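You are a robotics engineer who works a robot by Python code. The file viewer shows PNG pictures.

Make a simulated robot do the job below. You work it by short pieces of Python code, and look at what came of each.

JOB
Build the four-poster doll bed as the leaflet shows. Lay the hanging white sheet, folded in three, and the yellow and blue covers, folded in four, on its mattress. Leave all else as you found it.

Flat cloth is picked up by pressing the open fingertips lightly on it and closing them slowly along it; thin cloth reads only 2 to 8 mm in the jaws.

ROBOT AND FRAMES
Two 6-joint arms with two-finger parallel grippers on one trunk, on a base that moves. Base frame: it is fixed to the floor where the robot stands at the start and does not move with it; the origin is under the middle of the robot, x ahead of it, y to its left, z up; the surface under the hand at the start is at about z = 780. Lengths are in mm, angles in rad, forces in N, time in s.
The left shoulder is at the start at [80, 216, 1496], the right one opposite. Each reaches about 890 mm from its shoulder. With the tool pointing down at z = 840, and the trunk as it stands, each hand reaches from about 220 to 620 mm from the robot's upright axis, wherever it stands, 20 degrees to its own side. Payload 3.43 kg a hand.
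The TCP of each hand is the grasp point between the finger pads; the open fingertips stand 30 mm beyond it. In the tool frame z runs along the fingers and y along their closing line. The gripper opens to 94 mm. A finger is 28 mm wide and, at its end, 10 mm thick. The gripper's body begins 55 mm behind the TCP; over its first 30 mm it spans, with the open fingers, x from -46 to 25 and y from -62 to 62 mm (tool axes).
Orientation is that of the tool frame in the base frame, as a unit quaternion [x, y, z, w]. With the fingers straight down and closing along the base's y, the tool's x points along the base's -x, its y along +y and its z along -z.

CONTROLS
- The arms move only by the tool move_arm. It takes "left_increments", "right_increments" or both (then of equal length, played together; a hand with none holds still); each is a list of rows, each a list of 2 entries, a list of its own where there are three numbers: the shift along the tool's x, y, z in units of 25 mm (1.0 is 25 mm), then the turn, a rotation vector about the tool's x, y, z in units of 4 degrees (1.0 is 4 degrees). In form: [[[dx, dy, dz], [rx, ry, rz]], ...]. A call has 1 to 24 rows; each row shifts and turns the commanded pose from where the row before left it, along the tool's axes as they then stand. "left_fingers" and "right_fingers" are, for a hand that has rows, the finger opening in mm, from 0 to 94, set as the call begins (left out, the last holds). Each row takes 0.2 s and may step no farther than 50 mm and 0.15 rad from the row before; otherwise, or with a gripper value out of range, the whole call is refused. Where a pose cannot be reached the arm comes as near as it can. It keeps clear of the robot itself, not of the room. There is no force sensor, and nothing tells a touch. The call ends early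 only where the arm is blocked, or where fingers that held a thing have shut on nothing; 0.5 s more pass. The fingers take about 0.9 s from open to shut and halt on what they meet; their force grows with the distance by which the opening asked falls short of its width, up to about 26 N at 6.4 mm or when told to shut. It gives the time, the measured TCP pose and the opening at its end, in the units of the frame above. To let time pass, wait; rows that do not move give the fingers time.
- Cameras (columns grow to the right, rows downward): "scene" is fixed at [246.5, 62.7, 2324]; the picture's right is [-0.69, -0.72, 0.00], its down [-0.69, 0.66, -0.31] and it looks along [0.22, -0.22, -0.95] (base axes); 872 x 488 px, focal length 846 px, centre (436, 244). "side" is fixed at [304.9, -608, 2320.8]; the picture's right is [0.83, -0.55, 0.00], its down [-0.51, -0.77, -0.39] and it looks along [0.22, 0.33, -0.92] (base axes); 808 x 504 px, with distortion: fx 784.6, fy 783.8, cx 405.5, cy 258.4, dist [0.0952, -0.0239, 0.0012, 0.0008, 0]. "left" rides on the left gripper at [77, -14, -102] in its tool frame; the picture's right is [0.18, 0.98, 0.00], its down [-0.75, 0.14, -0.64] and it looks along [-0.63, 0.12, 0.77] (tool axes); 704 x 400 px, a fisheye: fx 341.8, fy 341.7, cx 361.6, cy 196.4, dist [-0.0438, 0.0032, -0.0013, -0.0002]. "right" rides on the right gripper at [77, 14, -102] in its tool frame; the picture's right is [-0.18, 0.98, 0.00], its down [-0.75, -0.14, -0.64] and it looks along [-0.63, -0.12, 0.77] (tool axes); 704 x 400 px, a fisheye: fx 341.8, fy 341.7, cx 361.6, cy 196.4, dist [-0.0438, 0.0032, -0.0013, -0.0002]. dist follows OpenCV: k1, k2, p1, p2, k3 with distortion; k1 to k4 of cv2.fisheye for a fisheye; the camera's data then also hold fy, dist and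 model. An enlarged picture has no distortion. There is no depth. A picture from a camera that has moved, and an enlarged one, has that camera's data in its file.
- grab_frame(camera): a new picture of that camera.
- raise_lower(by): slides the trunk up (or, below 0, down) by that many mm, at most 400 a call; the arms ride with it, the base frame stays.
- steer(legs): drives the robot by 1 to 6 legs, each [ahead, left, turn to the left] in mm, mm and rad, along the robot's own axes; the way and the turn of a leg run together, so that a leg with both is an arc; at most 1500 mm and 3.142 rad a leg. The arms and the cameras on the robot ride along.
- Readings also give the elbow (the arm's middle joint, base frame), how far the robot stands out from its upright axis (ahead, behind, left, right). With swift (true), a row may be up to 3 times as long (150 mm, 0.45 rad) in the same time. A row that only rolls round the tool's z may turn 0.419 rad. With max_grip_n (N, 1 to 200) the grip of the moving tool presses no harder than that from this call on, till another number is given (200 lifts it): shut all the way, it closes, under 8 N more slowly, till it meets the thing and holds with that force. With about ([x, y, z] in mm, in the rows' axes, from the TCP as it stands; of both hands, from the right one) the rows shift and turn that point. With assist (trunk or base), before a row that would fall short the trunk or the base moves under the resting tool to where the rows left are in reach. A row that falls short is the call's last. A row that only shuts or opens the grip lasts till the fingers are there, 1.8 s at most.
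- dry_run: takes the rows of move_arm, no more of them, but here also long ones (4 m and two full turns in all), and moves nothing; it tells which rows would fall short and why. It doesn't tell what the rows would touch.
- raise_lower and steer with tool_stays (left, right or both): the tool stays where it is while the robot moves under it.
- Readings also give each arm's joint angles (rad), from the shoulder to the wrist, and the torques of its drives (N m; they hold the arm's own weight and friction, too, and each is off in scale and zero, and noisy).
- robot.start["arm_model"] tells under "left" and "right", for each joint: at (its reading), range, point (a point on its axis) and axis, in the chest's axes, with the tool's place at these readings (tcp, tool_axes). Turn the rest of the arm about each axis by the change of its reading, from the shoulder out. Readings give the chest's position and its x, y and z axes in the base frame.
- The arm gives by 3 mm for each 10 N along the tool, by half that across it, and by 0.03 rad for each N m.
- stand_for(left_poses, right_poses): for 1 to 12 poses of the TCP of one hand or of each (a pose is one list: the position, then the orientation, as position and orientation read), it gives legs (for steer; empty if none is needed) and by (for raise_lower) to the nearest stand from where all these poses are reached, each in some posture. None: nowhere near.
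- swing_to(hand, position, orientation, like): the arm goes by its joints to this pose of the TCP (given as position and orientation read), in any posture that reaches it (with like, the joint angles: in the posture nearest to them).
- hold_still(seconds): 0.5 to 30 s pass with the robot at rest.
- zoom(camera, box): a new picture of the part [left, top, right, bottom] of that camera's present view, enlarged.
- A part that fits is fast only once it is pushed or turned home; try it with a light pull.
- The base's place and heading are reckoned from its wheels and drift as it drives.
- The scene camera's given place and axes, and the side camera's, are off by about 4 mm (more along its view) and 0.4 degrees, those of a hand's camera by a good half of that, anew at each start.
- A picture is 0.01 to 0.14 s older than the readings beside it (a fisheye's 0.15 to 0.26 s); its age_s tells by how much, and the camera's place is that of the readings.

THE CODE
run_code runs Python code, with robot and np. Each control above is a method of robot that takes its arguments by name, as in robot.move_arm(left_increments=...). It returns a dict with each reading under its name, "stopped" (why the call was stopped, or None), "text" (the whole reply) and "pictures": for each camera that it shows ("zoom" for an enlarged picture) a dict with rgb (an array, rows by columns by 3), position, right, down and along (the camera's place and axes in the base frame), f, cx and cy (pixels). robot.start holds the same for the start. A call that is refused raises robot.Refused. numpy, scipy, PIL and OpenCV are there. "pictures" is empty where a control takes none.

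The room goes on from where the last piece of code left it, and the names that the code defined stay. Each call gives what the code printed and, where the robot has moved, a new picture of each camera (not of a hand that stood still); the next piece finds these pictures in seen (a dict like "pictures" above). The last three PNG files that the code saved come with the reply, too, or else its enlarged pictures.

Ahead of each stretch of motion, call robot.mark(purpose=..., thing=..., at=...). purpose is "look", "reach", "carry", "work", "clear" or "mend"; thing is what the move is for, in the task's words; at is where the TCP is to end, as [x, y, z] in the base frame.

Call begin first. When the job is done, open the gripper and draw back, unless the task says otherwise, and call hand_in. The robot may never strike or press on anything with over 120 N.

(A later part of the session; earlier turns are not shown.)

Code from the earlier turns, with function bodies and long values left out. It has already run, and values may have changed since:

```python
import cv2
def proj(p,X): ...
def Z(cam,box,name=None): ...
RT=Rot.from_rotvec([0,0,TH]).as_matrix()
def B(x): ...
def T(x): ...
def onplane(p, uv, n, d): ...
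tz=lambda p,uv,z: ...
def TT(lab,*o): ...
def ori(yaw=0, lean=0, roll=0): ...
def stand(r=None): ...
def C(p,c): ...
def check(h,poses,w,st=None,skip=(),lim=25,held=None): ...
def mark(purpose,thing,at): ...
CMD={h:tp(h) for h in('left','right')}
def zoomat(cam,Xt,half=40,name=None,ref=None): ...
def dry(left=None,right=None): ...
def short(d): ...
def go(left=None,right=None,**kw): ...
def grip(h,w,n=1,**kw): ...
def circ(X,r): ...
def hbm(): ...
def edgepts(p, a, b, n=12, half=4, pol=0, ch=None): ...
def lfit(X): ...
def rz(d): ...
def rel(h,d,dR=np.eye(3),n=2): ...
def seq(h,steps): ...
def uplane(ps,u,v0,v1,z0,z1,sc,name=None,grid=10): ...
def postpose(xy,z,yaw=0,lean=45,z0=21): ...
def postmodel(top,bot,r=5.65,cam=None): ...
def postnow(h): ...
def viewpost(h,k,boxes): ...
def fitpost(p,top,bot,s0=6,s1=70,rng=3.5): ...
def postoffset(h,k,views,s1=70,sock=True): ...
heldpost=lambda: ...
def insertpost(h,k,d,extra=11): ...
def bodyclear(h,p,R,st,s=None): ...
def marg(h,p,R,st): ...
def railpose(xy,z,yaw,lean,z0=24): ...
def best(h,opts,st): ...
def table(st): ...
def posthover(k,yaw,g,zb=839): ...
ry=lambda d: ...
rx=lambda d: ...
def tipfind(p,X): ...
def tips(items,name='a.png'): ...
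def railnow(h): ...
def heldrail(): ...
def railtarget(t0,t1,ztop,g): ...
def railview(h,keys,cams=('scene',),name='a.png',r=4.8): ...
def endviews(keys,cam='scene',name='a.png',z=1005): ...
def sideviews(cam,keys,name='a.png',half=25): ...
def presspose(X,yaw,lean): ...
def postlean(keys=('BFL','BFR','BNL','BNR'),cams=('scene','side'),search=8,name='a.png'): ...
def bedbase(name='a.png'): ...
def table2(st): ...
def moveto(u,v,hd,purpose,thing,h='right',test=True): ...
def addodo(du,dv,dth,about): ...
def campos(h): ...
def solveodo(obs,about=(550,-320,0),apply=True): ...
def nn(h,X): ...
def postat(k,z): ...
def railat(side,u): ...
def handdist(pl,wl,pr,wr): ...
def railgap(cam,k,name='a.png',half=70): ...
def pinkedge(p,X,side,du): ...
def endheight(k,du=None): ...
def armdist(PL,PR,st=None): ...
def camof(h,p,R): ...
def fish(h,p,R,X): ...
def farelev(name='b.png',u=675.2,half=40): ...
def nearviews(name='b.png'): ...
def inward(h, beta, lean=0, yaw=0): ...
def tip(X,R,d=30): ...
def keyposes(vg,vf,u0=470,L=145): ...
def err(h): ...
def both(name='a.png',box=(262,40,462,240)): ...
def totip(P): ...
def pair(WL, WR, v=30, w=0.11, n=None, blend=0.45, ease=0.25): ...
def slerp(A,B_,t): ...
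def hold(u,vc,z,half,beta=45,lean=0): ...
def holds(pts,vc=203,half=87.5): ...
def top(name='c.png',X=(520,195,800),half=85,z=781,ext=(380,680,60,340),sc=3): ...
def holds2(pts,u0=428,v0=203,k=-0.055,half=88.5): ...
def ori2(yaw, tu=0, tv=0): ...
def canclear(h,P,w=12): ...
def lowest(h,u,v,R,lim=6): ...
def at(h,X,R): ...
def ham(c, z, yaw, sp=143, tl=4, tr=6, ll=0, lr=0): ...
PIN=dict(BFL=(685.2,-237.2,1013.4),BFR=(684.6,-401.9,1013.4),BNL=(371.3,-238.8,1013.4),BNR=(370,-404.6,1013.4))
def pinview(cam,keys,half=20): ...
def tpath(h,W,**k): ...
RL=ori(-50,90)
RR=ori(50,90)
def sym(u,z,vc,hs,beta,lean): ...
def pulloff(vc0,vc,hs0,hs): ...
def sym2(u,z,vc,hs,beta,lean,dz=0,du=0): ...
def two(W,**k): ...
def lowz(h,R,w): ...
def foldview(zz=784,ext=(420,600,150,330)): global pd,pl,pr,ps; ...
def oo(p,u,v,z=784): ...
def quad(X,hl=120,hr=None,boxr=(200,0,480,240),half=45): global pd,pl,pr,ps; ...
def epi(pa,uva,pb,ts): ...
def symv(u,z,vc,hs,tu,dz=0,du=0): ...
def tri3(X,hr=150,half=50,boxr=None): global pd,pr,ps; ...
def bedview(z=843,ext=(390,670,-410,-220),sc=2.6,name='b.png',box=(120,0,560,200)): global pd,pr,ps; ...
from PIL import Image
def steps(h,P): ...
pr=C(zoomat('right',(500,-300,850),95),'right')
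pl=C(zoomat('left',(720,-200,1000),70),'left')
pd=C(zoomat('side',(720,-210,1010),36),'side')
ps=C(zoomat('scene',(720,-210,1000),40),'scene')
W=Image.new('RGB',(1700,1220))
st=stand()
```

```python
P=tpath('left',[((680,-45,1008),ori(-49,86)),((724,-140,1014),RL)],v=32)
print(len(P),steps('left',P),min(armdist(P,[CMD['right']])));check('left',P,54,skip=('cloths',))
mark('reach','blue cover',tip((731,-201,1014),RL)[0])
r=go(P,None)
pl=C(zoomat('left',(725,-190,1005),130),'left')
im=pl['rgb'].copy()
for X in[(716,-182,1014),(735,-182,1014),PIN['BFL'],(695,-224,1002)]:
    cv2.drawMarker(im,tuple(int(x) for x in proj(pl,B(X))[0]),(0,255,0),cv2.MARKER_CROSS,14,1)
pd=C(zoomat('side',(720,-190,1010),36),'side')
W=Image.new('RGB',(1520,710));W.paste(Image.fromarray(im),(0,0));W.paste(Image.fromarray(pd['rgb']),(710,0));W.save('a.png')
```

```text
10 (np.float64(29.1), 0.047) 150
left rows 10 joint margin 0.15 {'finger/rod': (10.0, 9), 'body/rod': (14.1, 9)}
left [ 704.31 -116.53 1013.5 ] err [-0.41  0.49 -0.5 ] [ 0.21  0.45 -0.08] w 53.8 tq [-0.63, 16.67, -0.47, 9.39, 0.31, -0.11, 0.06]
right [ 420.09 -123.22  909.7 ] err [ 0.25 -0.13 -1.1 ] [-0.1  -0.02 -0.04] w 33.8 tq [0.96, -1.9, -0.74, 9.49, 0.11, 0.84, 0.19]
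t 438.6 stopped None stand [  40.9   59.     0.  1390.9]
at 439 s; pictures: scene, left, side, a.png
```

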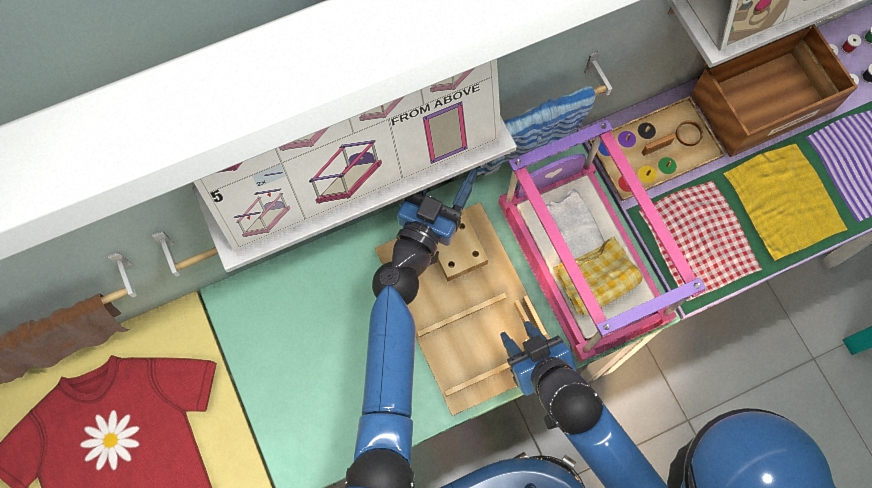

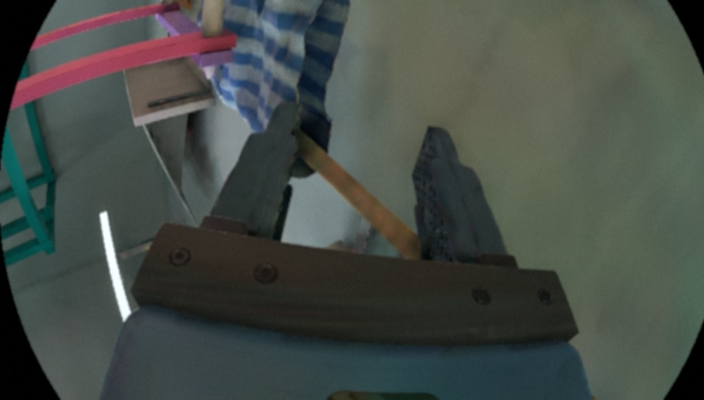

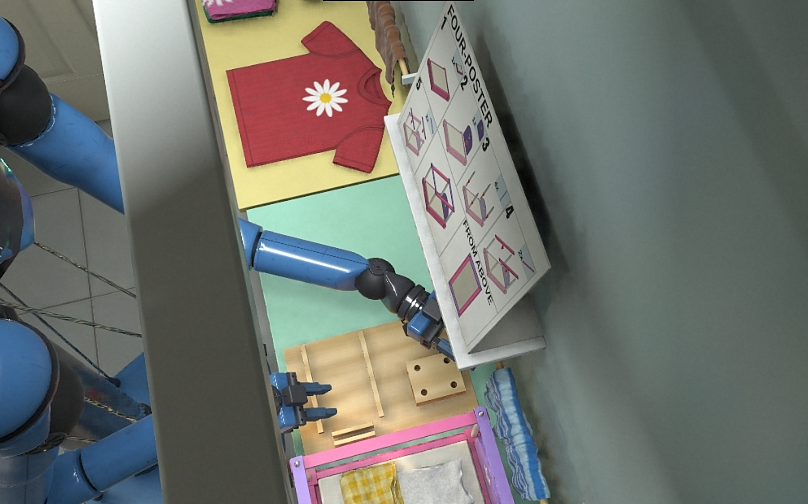

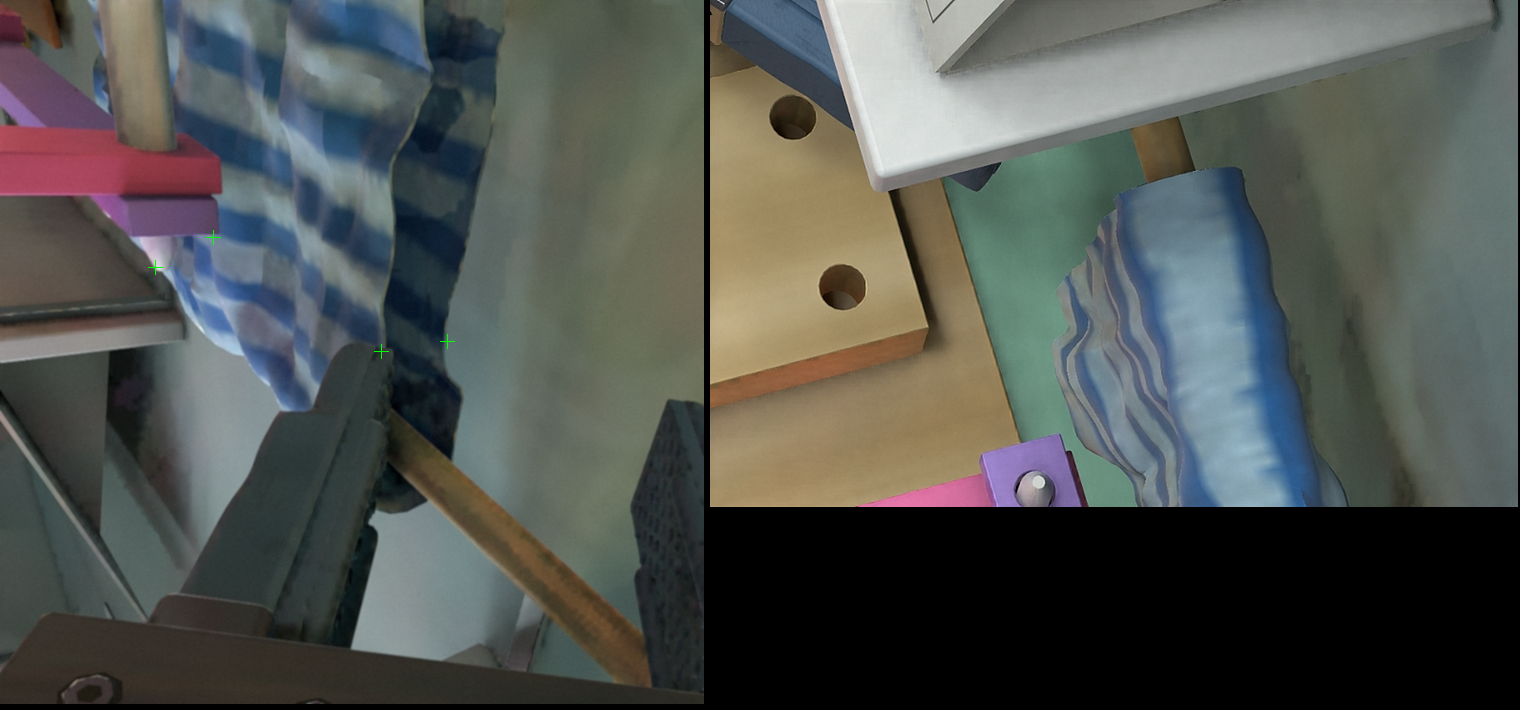

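```python
P=tpath('left',[((727,-182,1015),RL),((731,-202,1015),RL)],v=15)
print(len(P));check('left',P,50,skip=('cloths',))
r=go(P,None,lf=50)
r=grip('left',0,1)
pl=C(zoomat('left',(725,-195,1005),130),'left')
pd=C(zoomat('side',(720,-190,1010),36),'side')
W=Image.new('RGB',(1520,710));W.paste(Image.fromarray(pl['rgb']),(0,0));W.paste(Image.fromarray(pd['rgb']),(710,0));W.save('a.png')
```

```text
6
left rows 6 joint margin 0.13 {'finger/rod': (9.0, 3), 'body/rod': (7.1, 5), 'finger/railL': (10.4, 5), 'finger/purF': (6.7, 5), 'finger/wall': (23.2, 5), 'finger/pBFL': (13.9, 5)}
left [ 711.43 -178.69 1013.6 ] err [-0.28  0.33 -1.4 ] [0.02 0.08 0.03] w 49.8 tq [-0.79, 19.79, -0.22, 9.18, 0.2, -0.48, 0.06]
right [ 420.19 -123.19  909.6 ] err [ 0.35 -0.09 -1.2 ] [-0.1  -0.02 -0.04] w 33.8 tq [1.0, -1.94, -0.67, 9.54, 0.07, 0.81, 0.18]
t 440.3 stopped None stand [  41.13   58.97    0.   1390.9 ]
left [ 711.81 -178.88 1013.9 ] err [ 0.1   0.14 -1.1 ] [ 0.12  0.13 -0.08] w 2.1 tq [-1.24, 19.14, 0.01, 8.86, 0.33, -0.57, 0.01]
right [ 420.09 -123.22  909.6 ] err [ 0.25 -0.13 -1.2 ] [-0.1  -0.02 -0.04] w 33.8 tq [0.79, -2.03, -0.82, 9.48, 0.04, 0.84, 0.2]
t 441.4 stopped None stand [  41.09   59.07    0.   1390.9 ]
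at 442 s; pictures: scene, left, side, a.png
```

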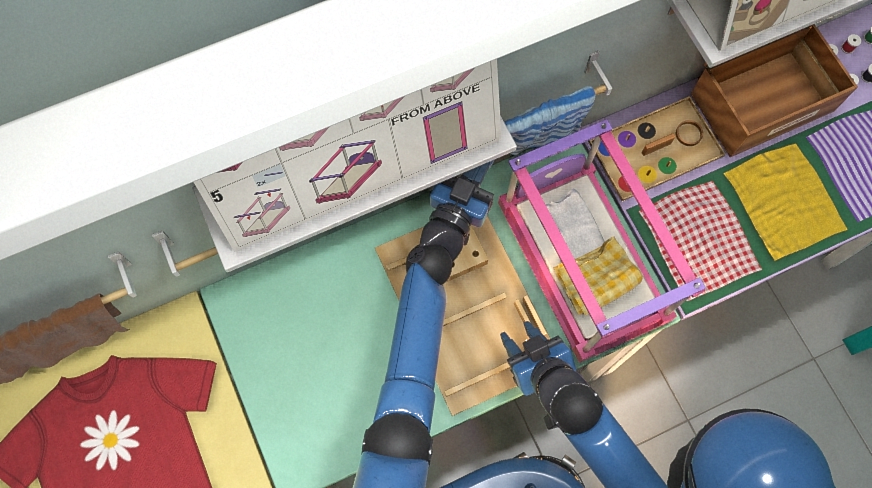

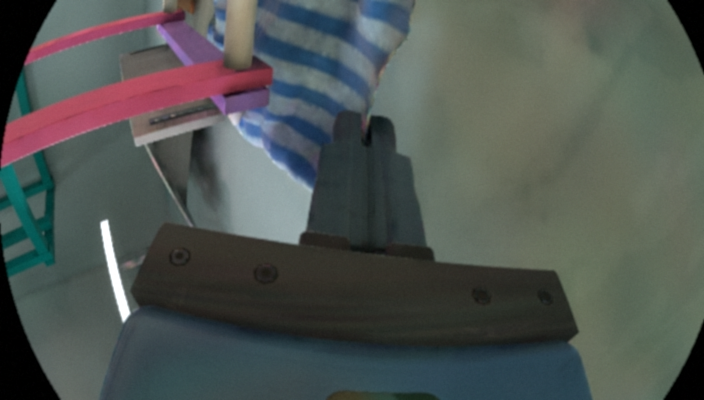

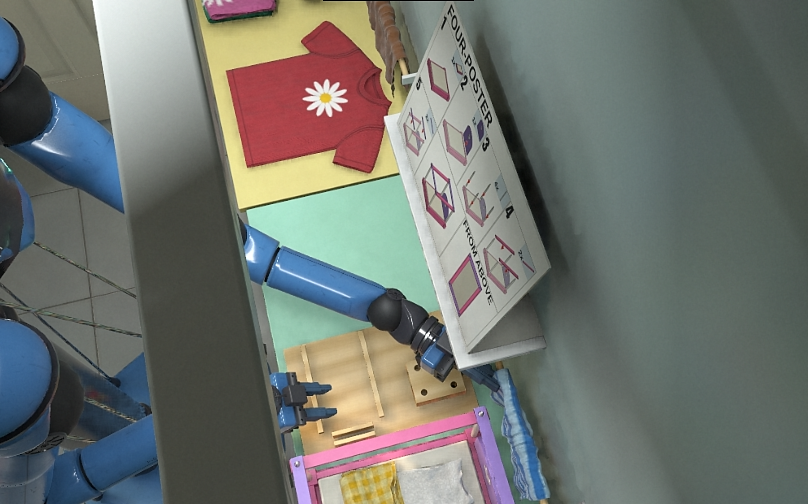

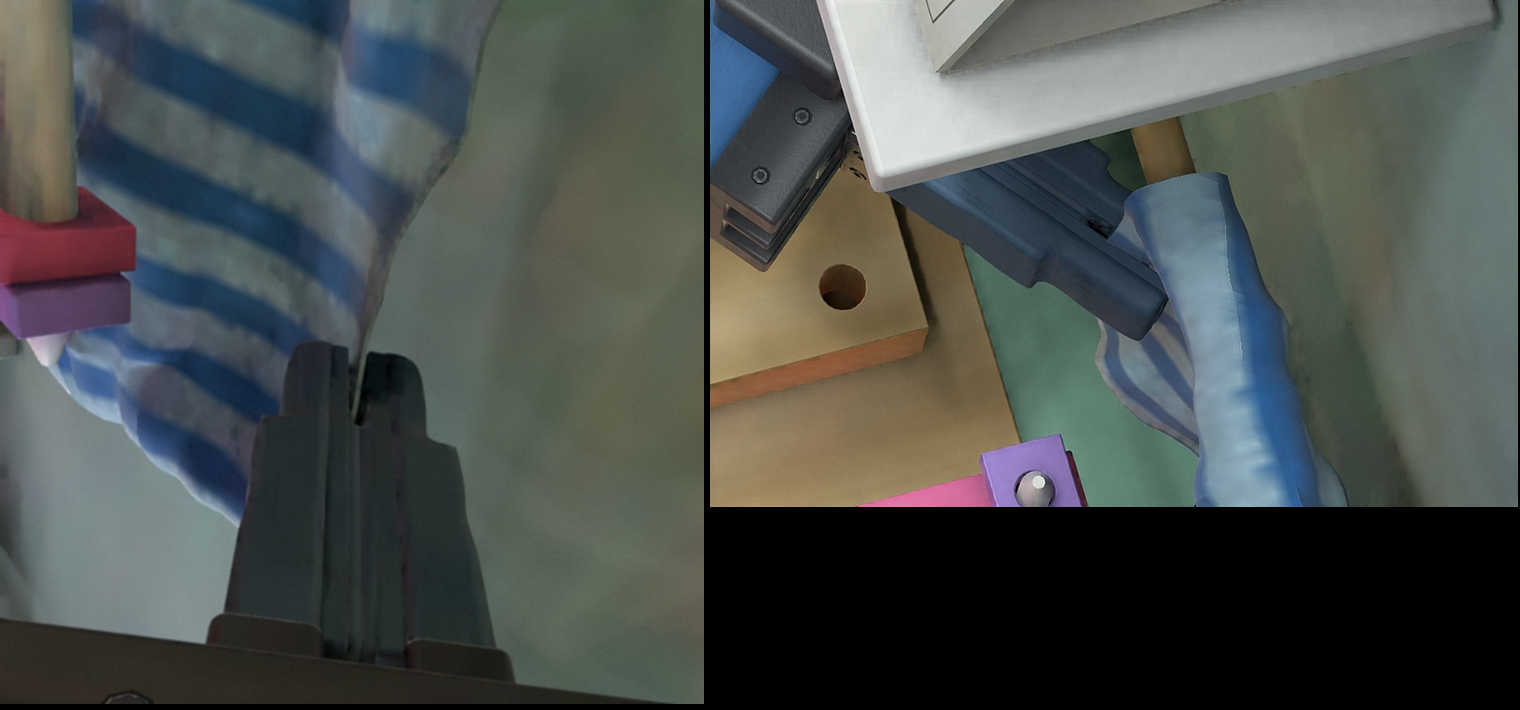

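```python
WL=[((731,-110,1014),ori(-49,90)),((731,20,1014),ori(-47,90)),((730,150,1013),ori(-44,90)),((730,255,1013),ori(-42,90))]
WR=[((452,-118,892),ori(4,49)),((510,-90,908),ori(18,62)),((600,-35,926),ori(36,78)),((680,28,940),RR)]
PL,PR=pair(WL,WR,v=26,n=24)
print(steps('left',PL),steps('right',PR),armdist(PL,PR));check('left',PL,3,skip=('cloths',));check('right',PR,32,skip=('cloths',))
print([float(round(marg('left',*P,stand()),2)) for P in PL]);print([float(round(marg('right',*P,stand()),2)) for P in PR])
print(short(dry(PL,PR)))
```

```text
(np.float64(24.4), 0.009) (np.float64(23.5), 0.104) [123, 127, 133, 141, 152, 165, 179, 188, 182, 184, 190, 194, 200, 208, 204, 204, 206, 206, 206, 205, 206, 208, 209, 210]
left rows 24 joint margin 0.14 {'finger/rod': (9.1, 0), 'body/rod': (7.2, 0), 'body/brL': (15.1, 22)}
right rows 24 joint margin 0.19 {'ball/railL': (15.6, 16), 'fore/railL': (16.2, 16), 'ball/purN': (14.8, 15), 'fore/purN': (14.7, 16), 'ball/pBNL': (23.6, 15), 'fore/pBNL': (22.3, 16), 'cam/block': (22.0, 23)}
[0.15, 0.14, 0.14, 0.14, 0.15, 0.17, 0.19, 0.22, 0.25, 0.28, 0.32, 0.36, 0.4, 0.44, 0.47, 0.51, 0.55, 0.58, 0.61, 0.64, 0.66, 0.68, 0.7, 0.71]
[0.22, 0.22, 0.22, 0.22, 0.21, 0.21, 0.21, 0.21, 0.2, 0.19, 0.18, 0.17, 0.17, 0.16, 0.15, 0.16, 0.18, 0.22, 0.26, 0.31, 0.36, 0.4, 0.43, 0.46]
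every row is in reach
at 442 s; pictures: scene, side
```

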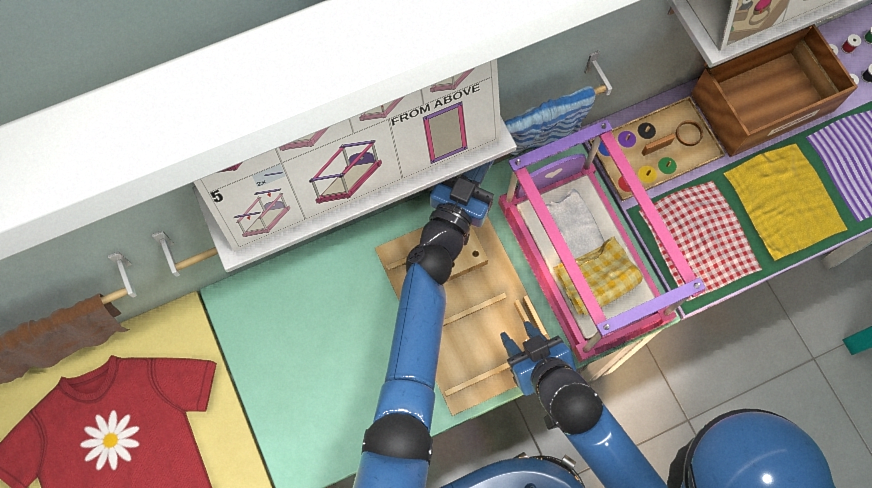

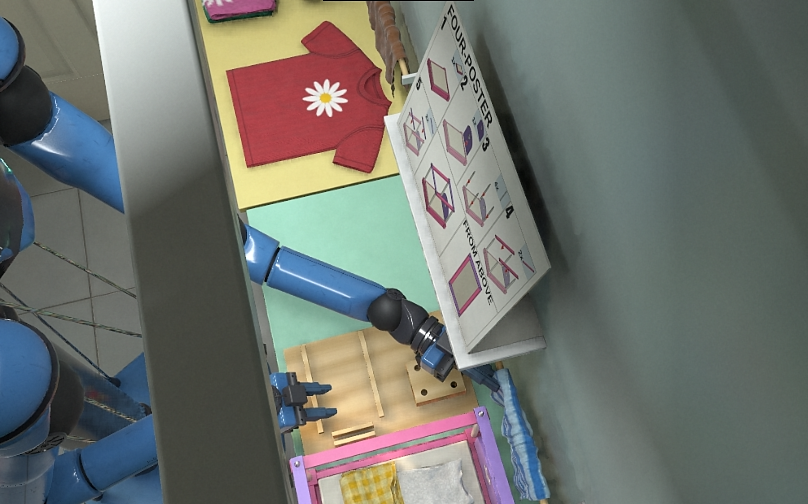

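```python
WR=[((458,-95,896),ori(2,49)),((520,-45,915),ori(12,62)),((605,2,932),ori(32,78)),((680,28,940),RR)]
PL,PR=pair(WL,WR,v=26,n=24)
print(steps('left',PL),steps('right',PR),min(armdist(PL,PR)));check('right',PR,32,skip=('cloths',),lim=45)
print([float(round(marg('right',*P,stand()),2)) for P in PR])
print(short(dry(PL,PR)))
```

```text
(np.float64(23.9), 0.009) (np.float64(22.0), 0.099) 122
right rows 24 joint margin 0.01 {'fore/purN': (21.9, 23), 'fore/railL': (23.9, 23), 'fore/pBNL': (29.9, 23), 'cam/block': (22.0, 23), 'ball/railL': (44.8, 21)}
[0.22, 0.22, 0.23, 0.23, 0.23, 0.23, 0.23, 0.23, 0.23, 0.22, 0.17, 0.11, 0.06, 0.02, 0.01, 0.05, 0.13, 0.22, 0.25, 0.3, 0.34, 0.39, 0.43, 0.46]
every row is in reach
at 442 s; pictures: scene, side
```

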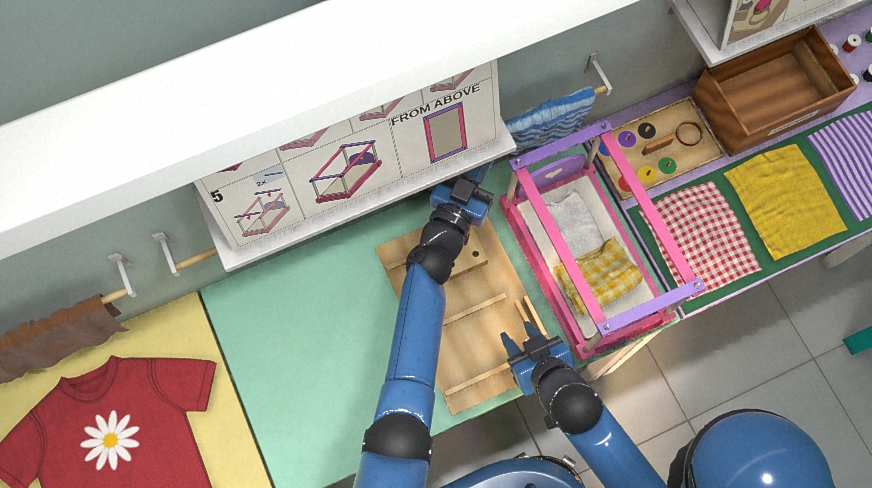

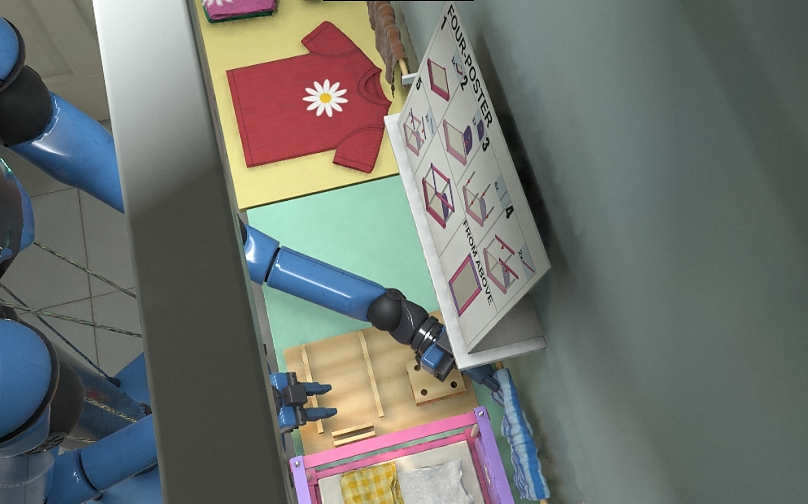

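```python
def mm(h,W,st): return [float(round(marg(h,*tip(*w),st),2)) for w in W]
wl,wr=pulloff(170,185,85,85)
F=[sym2(446,1000,185,86,40,30),sym2(486,938,185,86,42,22),sym2(553,877,185,86,44,12),sym2(492,845,185,86,45,10),sym2(457,803,185,86,45,8)]
for v in(60,90,120,150):
  for hz in(1391,1502):
    st=(41,v,0,hz);print('==',st)
    if hz<1400:
        print(' corners',mm('left',[((698,303,940),RL),((718,253,942),RL)],st),mm('right',[((680,28,940),RR),((718,85,942),RR)],st));check('right',[tip((680,28,940),RR),tip((718,85,942),RR)]+[tip(*w) for w in wr],32,st=st,skip=('cloths',),lim=45)
    print(' pull',mm('left',wl,st),mm('right',wr,st))
    print(' fold',mm('left',[f[0] for f in F],st),mm('right',[f[1] for f in F],st))
    if hz<1400: check('right',[tip(*f[1]) for f in F]+[tip((470,50,830),inward('right',50,5))],14,st=st,skip=('cloths',),lim=45)
    print(' pinch',mm('right',[((505,85,781),inward('right',87.7))],st),'carry',mm('right',[((530,105,1090),ori2(-35,30,10)),((545,-80,1200),ori2(-72,46,2)),((600,-326,1205),ori2(-90,48,0)),((646,-322,1052),ori2(-90,20,0)),((583,-320,986),ori2(-90,10,0)),((535,-318,938),ori2(-90,2,0)),((612,-313,883),ori2(-90,-8,6))],st))
```

```text
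== (41, 60, 0, 1391)
 corners [0.29, 0.31] [0.46, 0.45]
right rows 6 joint margin 0.21 {'cam/block': (22.0, 0), 'fore/pBNL': (30.2, 0), 'ball/railL': (44.8, 0), 'fore/railL': (24.2, 0), 'fore/purN': (22.2, 0), 'finger/wall': (43.1, 1)}
 pull [0.64, 0.47, 0.06, -0.12] [0.35, 0.27, 0.25, 0.21]
 fold [-0.04, 0.07, 0.2, 0.18, 0.22] [0.23, 0.23, 0.33, 0.24, 0.23]
right rows 6 joint margin 0.34 {'finger/table': (9.3, 4), 'finger/board': (34.8, 5), 'body/board': (40.6, 4), 'finger/strip1': (44.6, 4), 'body/strip1': (34.8, 4)}
 pinch [0.23] carry [0.03, -0.11, 0.05, 0.06, -0.0, -0.03, 0.15]
== (41, 60, 0, 1502)
 pull [0.08, 0.52, 0.22, 0.06] [0.28, 0.27, 0.22, 0.23]
 fold [0.16, 0.29, 0.46, 0.46, 0.42] [0.23, 0.22, 0.38, 0.28, 0.26]
 pinch [0.21] carry [0.14, 0.1, 0.37, 0.35, 0.32, 0.3, -0.01]
== (41, 90, 0, 1391)
 corners [0.37, 0.37] [0.49, 0.47]
right rows 6 joint margin 0.20 {'cam/block': (22.0, 0), 'fore/pBNL': (42.0, 0), 'ball/railL': (44.8, 0), 'fore/railL': (35.1, 0), 'fore/purN': (34.0, 0), 'finger/wall': (43.1, 1)}
 pull [0.59, 0.45, 0.11, -0.06] [0.37, 0.28, 0.26, 0.2]
 fold [0.03, 0.13, 0.24, 0.23, 0.27] [0.22, 0.22, 0.35, 0.25, 0.23]
right rows 6 joint margin 0.32 {'finger/table': (9.3, 4), 'finger/board': (34.8, 5), 'body/board': (40.6, 4), 'finger/strip1': (44.6, 4), 'body/strip1': (34.8, 4)}
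 pinch [0.25] carry [0.02, -0.12, 0.06, 0.07, 0.01, -0.01, 0.18]
== (41, 90, 0, 1502)
 pull [0.17, 0.45, 0.29, 0.13] [0.3, 0.28, 0.22, 0.22]
 fold [0.11, 0.3, 0.5, 0.5, 0.47] [0.22, 0.22, 0.4, 0.29, 0.28]
 pinch [0.31] carry [0.17, 0.09, 0.37, 0.36, 0.33, 0.32, -1.0]
== (41, 120, 0, 1391)
 corners [0.44, 0.42] [0.53, 0.48]
right rows 6 joint margin 0.19 {'cam/block': (22.0, 0), 'ball/railL': (44.8, 0), 'fore/railL': (41.3, 0), 'fore/purN': (44.2, 0), 'finger/wall': (43.1, 1)}
 pull [0.53, 0.4, 0.18, 0.01] [0.4, 0.29, 0.26, 0.19]
 fold [0.11, 0.19, 0.28, 0.28, 0.27] [0.19, 0.22, 0.37, 0.26, 0.23]
right rows 6 joint margin 0.31 {'finger/table': (9.3, 4), 'finger/board': (34.8, 5), 'body/board': (40.6, 4), 'finger/strip1': (44.6, 4), 'body/strip1': (34.8, 4)}
 pinch [0.26] carry [0.01, -0.12, 0.07, 0.09, 0.03, 0.01, 0.21]
== (41, 120, 0, 1502)
 pull [0.23, 0.4, 0.25, 0.11] [0.31, 0.29, 0.21, 0.19]
 fold [0.08, 0.26, 0.54, 0.44, 0.43] [0.19, 0.22, 0.42, 0.31, 0.29]
 pinch [0.32] carry [0.19, 0.08, 0.37, 0.38, 0.34, 0.33, -1.0]
== (41, 150, 0, 1391)
 corners [0.49, 0.45] [0.58, 0.47]
right rows 6 joint margin 0.19 {'cam/block': (22.0, 0), 'ball/railL': (44.8, 0), 'fore/railL': (44.0, 0), 'finger/wall': (43.1, 1)}
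 pull [0.48, 0.36, 0.24, 0.09] [0.43, 0.31, 0.28, 0.19]
 fold [0.12, 0.23, 0.33, 0.31, 0.24] [0.15, 0.21, 0.39, 0.26, 0.22]
right rows 6 joint margin 0.31 {'finger/table': (9.3, 4), 'finger/board': (34.8, 5), 'body/board': (40.6, 4), 'finger/strip1': (44.6, 4), 'body/strip1': (34.8, 4)}
 pinch [0.28] carry [-0.01, -0.12, 0.09, 0.11, 0.05, 0.03, 0.26]
== (41, 150, 0, 1502)
 pull [0.27, 0.36, 0.22, 0.1] [0.31, 0.31, 0.21, 0.15]
 fold [0.08, 0.23, 0.55, 0.39, 0.38] [0.14, 0.21, 0.45, 0.32, 0.31]
 pinch [0.33] carry [0.21, 0.08, 0.36, 0.39, 0.36, 0.35, -1.0]
at 442 s; pictures: none, as the robot has not moved
```

```python
CW=[((530,105,1090),ori2(-35,30,10)),((545,-80,1200),ori2(-72,46,2)),((600,-326,1205),ori2(-90,48,0)),((646,-322,1052),ori2(-90,20,0)),((583,-320,986),ori2(-90,10,0)),((535,-318,938),ori2(-90,2,0)),((612,-313,883),ori2(-90,-8,6)),((634,-313,883),ori2(-90,-4,6))]
for v in(120,150,180):
  for hz in(1391,1420,1440,1460,1480):
    st=(41,v,0,hz)
    print(v,hz,'corners',min(mm('left',[((698,303,940),RL),((718,253,942),RL)],st)),min(mm('right',[((680,28,940),RR),((718,85,942),RR)],st)),'pull',min(mm('left',wl,st)),min(mm('right',wr,st)),'fold',min(mm('left',[f[0] for f in F],st)),min(mm('right',[f[1] for f in F],st)),'carry',mm('right',CW,st))
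```

```text
120 1391 corners 0.42 0.48 pull 0.01 0.19 fold 0.11 0.19 carry [0.01, -0.12, 0.07, 0.09, 0.03, 0.01, 0.21, 0.29]
120 1420 corners 0.22 0.29 pull 0.06 0.19 fold 0.11 0.18 carry [0.1, -0.02, 0.15, 0.16, 0.11, 0.09, 0.3, 0.26]
120 1440 corners 0.01 0.12 pull 0.1 0.19 fold 0.1 0.18 carry [0.17, -0.0, 0.2, 0.21, 0.16, 0.15, 0.2, 0.15]
120 1460 corners -1.0 -0.28 pull 0.13 0.19 fold 0.09 0.18 carry [0.2, 0.02, 0.25, 0.26, 0.22, 0.21, 0.06, -0.0]
120 1480 corners -1.0 -1.0 pull 0.12 0.19 fold 0.08 0.19 carry [0.19, 0.04, 0.31, 0.32, 0.28, 0.27, -0.21, -1.0]
150 1391 corners 0.45 0.47 pull 0.09 0.19 fold 0.12 0.15 carry [-0.01, -0.12, 0.09, 0.11, 0.05, 0.03, 0.26, 0.28]
150 1420 corners 0.26 0.29 pull 0.14 0.17 fold 0.1 0.15 carry [0.1, -0.02, 0.16, 0.18, 0.13, 0.11, 0.18, 0.13]
150 1440 corners 0.07 0.11 pull 0.14 0.16 fold 0.09 0.14 carry [0.16, 0.0, 0.21, 0.23, 0.18, 0.17, 0.04, -0.03]
150 1460 corners -1.0 -1.0 pull 0.12 0.16 fold 0.08 0.14 carry [0.22, 0.02, 0.26, 0.28, 0.24, 0.23, -1.0, -1.0]
150 1480 corners -1.0 -1.0 pull 0.11 0.15 fold 0.08 0.14 carry [0.21, 0.05, 0.31, 0.33, 0.3, 0.29, -1.0, -1.0]
180 1391 corners 0.47 0.45 pull 0.17 0.19 fold 0.12 0.13 carry [-0.02, -0.12, 0.11, 0.13, 0.08, 0.05, 0.17, 0.12]
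180 1420 corners 0.28 0.27 pull 0.15 0.16 fold 0.11 0.12 carry [0.09, -0.0, 0.17, 0.2, 0.15, 0.13, -0.03, -0.13]
180 1440 corners 0.11 0.08 pull 0.14 0.14 fold 0.1 0.11 carry [0.16, 0.01, 0.22, 0.25, 0.21, 0.19, -1.0, -1.0]
180 1460 corners -1.0 -1.0 pull 0.12 0.13 fold 0.1 0.11 carry [0.23, 0.03, 0.27, 0.3, 0.26, 0.25, -1.0, -1.0]
180 1480 corners -1.0 -1.0 pull 0.12 0.12 fold 0.1 0.1 carry [0.23, 0.06, 0.31, 0.35, 0.32, 0.31, -1.0, -1.0]
at 442 s; pictures: none, as the robot has not moved
```

```python
moveto(41,135,0,'carry','blue cover','left',test=False)
pl=C(zoomat('left',totip(CMD['left'])[0],130),'left')
pd=C(zoomat('side',(720,-220,1010),50),'side')
W=Image.new('RGB',(1520,710));W.paste(Image.fromarray(pl['rgb']),(0,0));W.paste(Image.fromarray(pd['rgb']),(710,0));W.save('a.png')
print(totip(CMD['left'])[0],totip(CMD['right'])[0])
```

```text
left rows 10 joint margin -1.00 {'finger/rod': (10.1, 0), 'body/rod': (6.9, 0), 'finger/cloths': (-20.8, 0), 'body/cloths': (-10.3, 0)}
right rows 10 joint margin 0.35 {}
leg [ 0.   75.93  0.  ] -0.002480526840031986 {'left': array([ 711.13, -104.61, 1013.9 ]), 'right': array([419.54, -48.23, 909.6 ])}
left [ 711.33 -100.99 1013.4 ] err [0. 0. 0.] [0. 0. 0.] w 2.1 tq [-1.57, 19.84, -0.1, 8.82, 0.29, -0.58, -0.05]
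right [419.77 -46.12 909.8 ] err [0. 0. 0.] [0. 0. 0.] w 33.8 tq [0.33, -1.61, -0.69, 9.61, -0.06, 0.74, 0.22]
t 443.6 stopped None stand [  40.99  137.4     0.   1390.9 ]
[ 730.61 -123.98 1013.33] [441.14 -46.13 888.74]
at 444 s; pictures: scene, right, left, side, a.png
```

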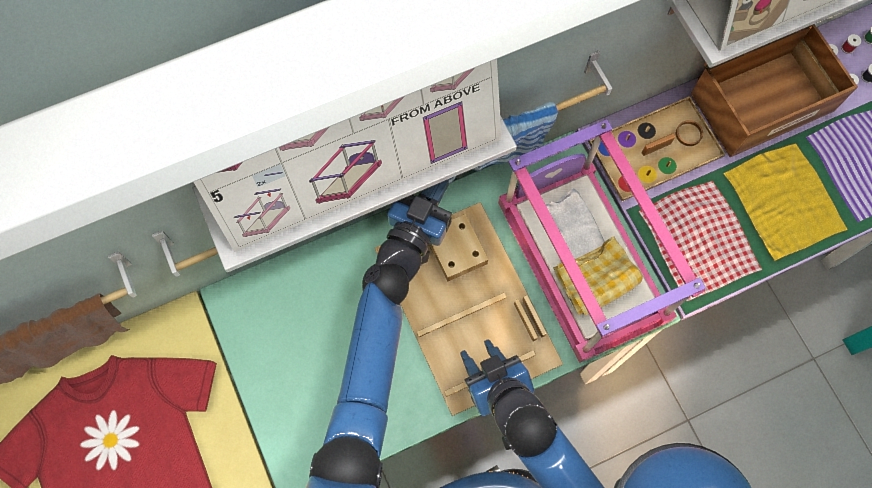

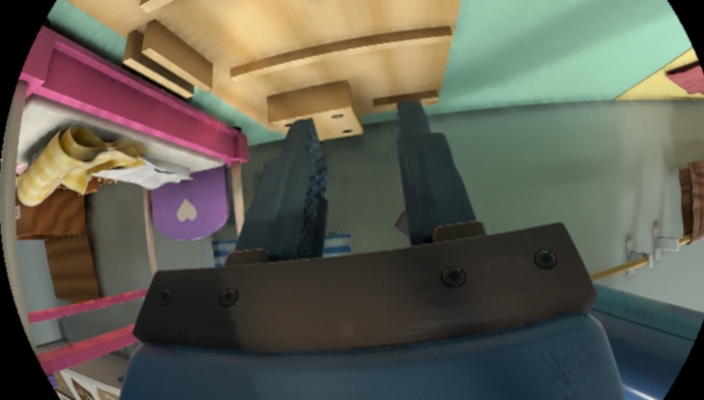

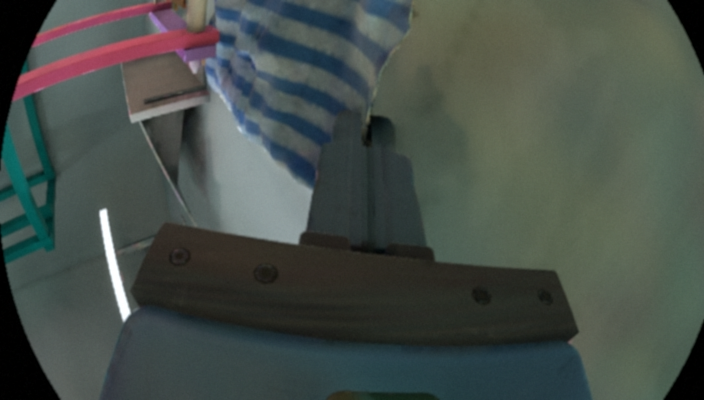

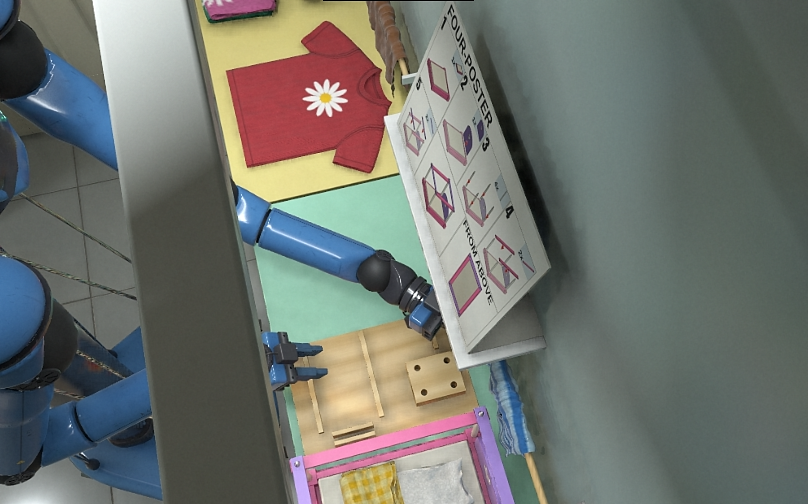

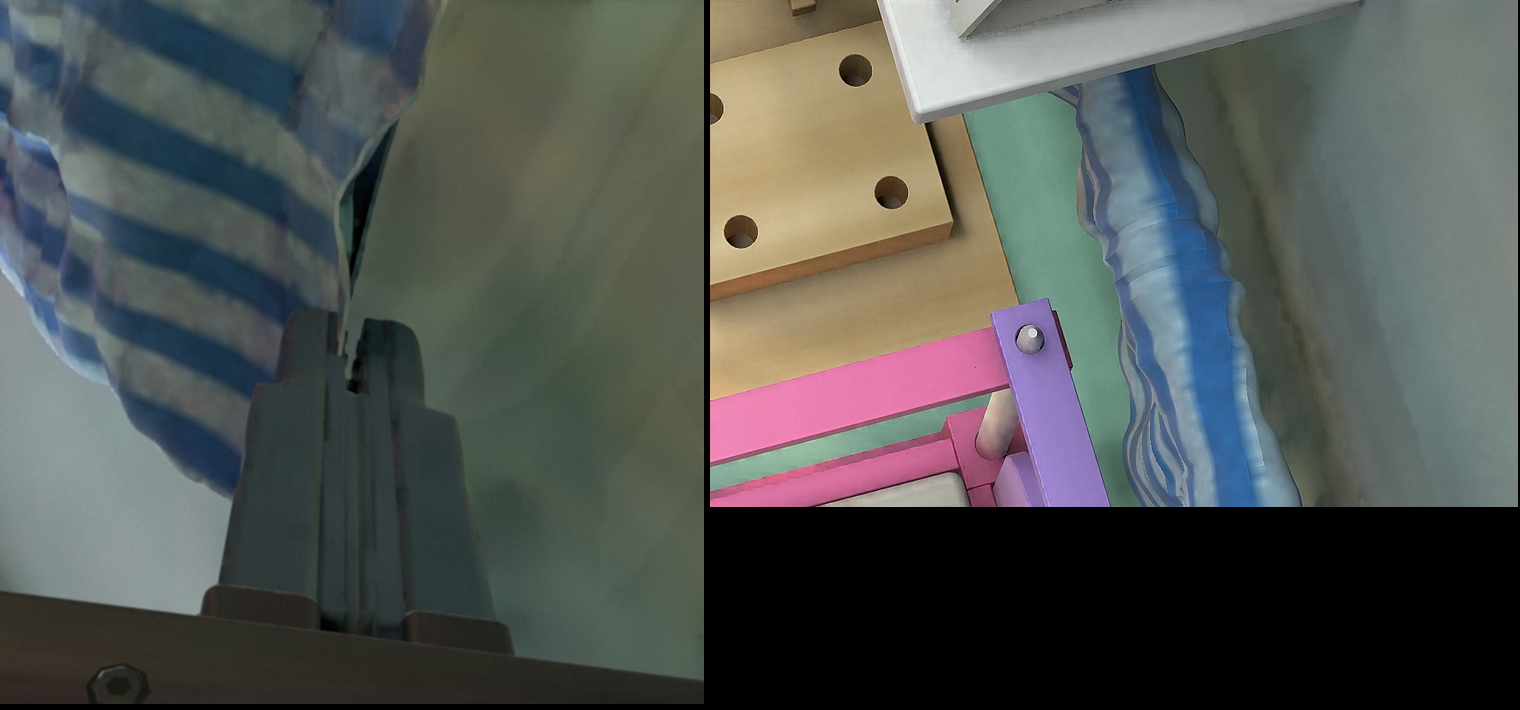

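```python
WL=[((731,-40,1014),ori(-49,90)),((731,60,1014),ori(-47,90)),((730,165,1013),ori(-44,90)),((730,255,1013),ori(-42,90))]
WR=[((460,-42,893),ori(5,50)),((520,-28,909),ori(18,62)),((605,0,927),ori(36,78)),((680,28,940),RR)]
PL,PR=pair(WL,WR,v=26,n=21)
print(steps('left',PL),steps('right',PR),min(armdist(PL,PR)));check('left',PL,3,skip=('cloths',));check('right',PR,32,skip=('cloths',),lim=40)
m=[float(round(marg('right',*P,stand()),2)) for P in PR];print(m)
assert min(m)>0.05
mark('carry','blue cover',PL[-1][0])
r=go(PL,PR,rf=32)
pr=C(Z('right',(200,0,520,220)),'right');pl=C(Z('left',(200,0,520,220)),'left')
Image.fromarray(np.hstack([pl['rgb'],pr['rgb']])).save('a.png')
```

```text
(np.float64(23.7), 0.011) (np.float64(21.5), 0.099) 124
left rows 21 joint margin 0.14 {'finger/rod': (10.0, 5), 'body/rod': (7.5, 0), 'body/brL': (15.0, 19)}
right rows 21 joint margin 0.24 {'cam/block': (22.0, 20)}
[0.22, 0.22, 0.21, 0.21, 0.21, 0.21, 0.2, 0.18, 0.16, 0.14, 0.12, 0.11, 0.11, 0.14, 0.19, 0.26, 0.34, 0.41, 0.47, 0.53, 0.56]
left [ 708.13  271.93 1013.5 ] err [ 0.42 -3.14  0.5 ] [ 0.14 -0.11 -0.1 ] w 2.1 tq [-0.62, 11.82, -0.13, 8.16, 0.59, 0.14, 0.04]
right [660.14   4.51 939.6 ] err [-0.58 -0.51 -0.4 ] [ 0.04  0.23 -0.13] w 31.0 tq [0.83, 14.04, -0.54, 8.3, 1.64, -0.55, 0.16]
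t 450.0 stopped None stand [  40.71  134.46    0.   1390.9 ]
at 450 s; pictures: scene, right, left, side, a.png
```

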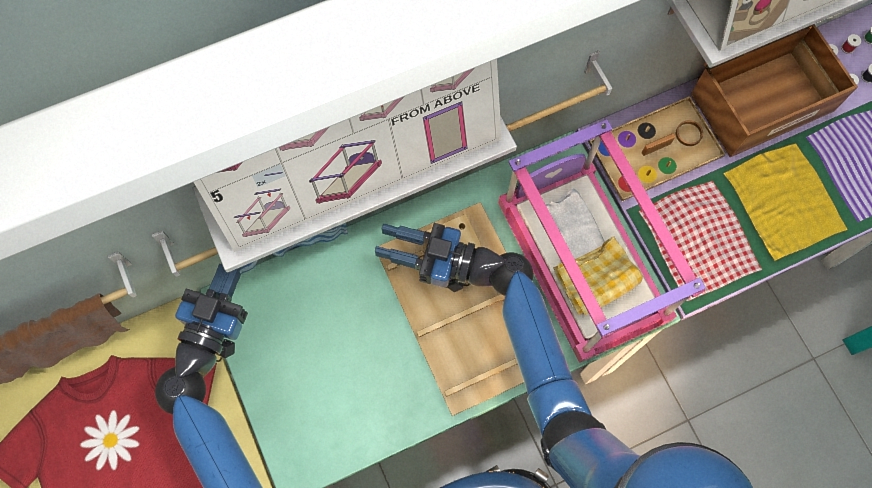

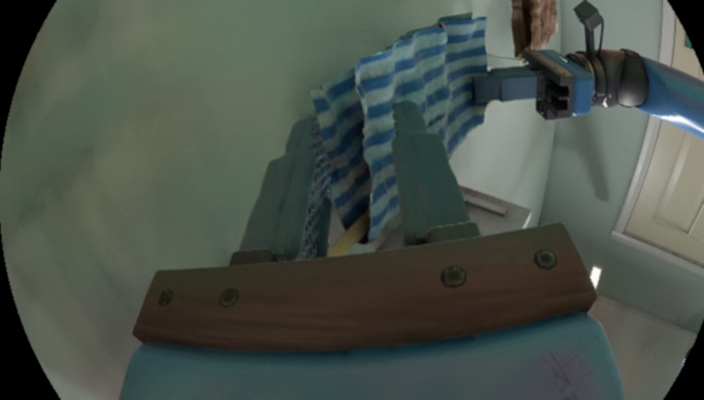

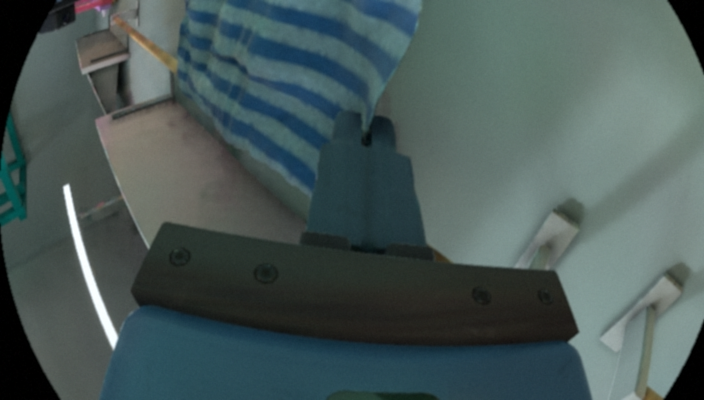

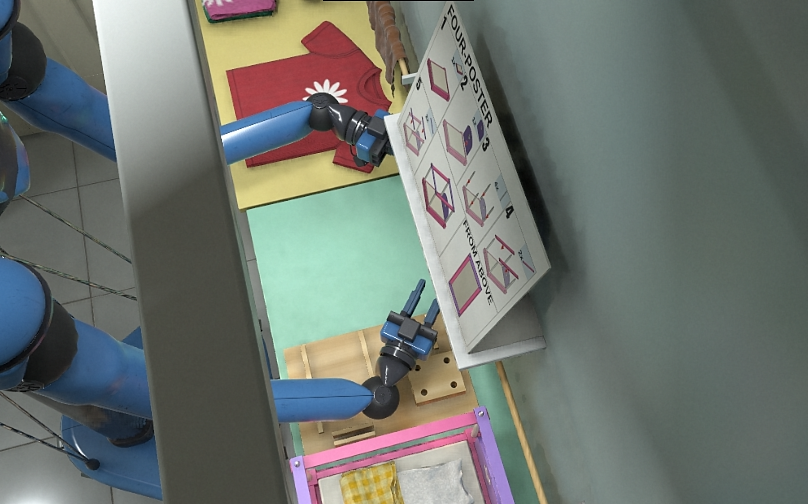

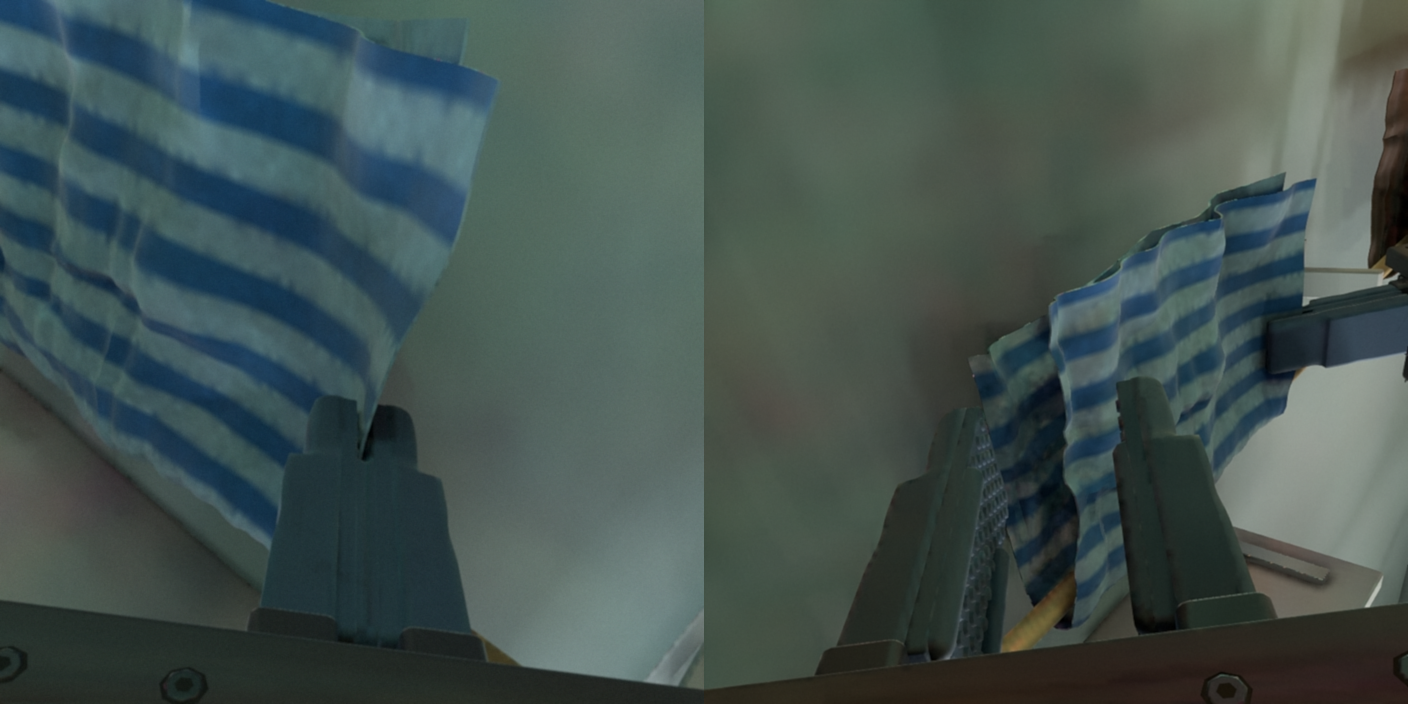

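```python
mark('reach','blue cover',tip((698,303,940),RL)[0])
P=[CMD['left']]*2+tpath('left',[((720,280,1011),ori(-43,90)),((704,302,985),ori(-46,90)),((698,303,940),RL)],v=22)
check('left',P,40,skip=('cloths',))
r=go(P,None,lf=34)
pr=C(Z('right',(270,0,510,200)),'right');pl=C(Z('left',(200,0,440,200)),'left')
ps=C(zoomat('scene',(715,170,935),85),'scene')
W=Image.new('RGB',(1410,1200));W.paste(Image.fromarray(pl['rgb']),(0,0));W.paste(Image.fromarray(pr['rgb']),(705,0));W.paste(Image.fromarray(ps['rgb']),(0,710));W.save('a.png')
```

```text
left rows 9 joint margin 0.41 {'finger/rod': (11.0, 0), 'body/rod': (21.3, 0), 'finger/brL': (13.6, 3), 'body/brL': (15.2, 0), 'body/brown': (18.2, 4)}
left [679.01 324.82 939.9 ] err [ 0.29 -1.16 -0.1 ] [ 0.03 -0.18 -0.08] w 34.0 tq [-0.67, 13.93, 0.03, 8.03, 0.96, -0.23, -0.01]
right [660.43   4.6  939.2 ] err [-0.29 -0.41 -0.8 ] [ 0.04  0.23 -0.13] w 31.0 tq [0.83, 13.78, -0.67, 8.59, 1.55, -0.48, 0.22]
t 453.3 stopped None stand [  40.96  134.65    0.   1390.9 ]
at 453 s; pictures: scene, right, left, side, a.png
```

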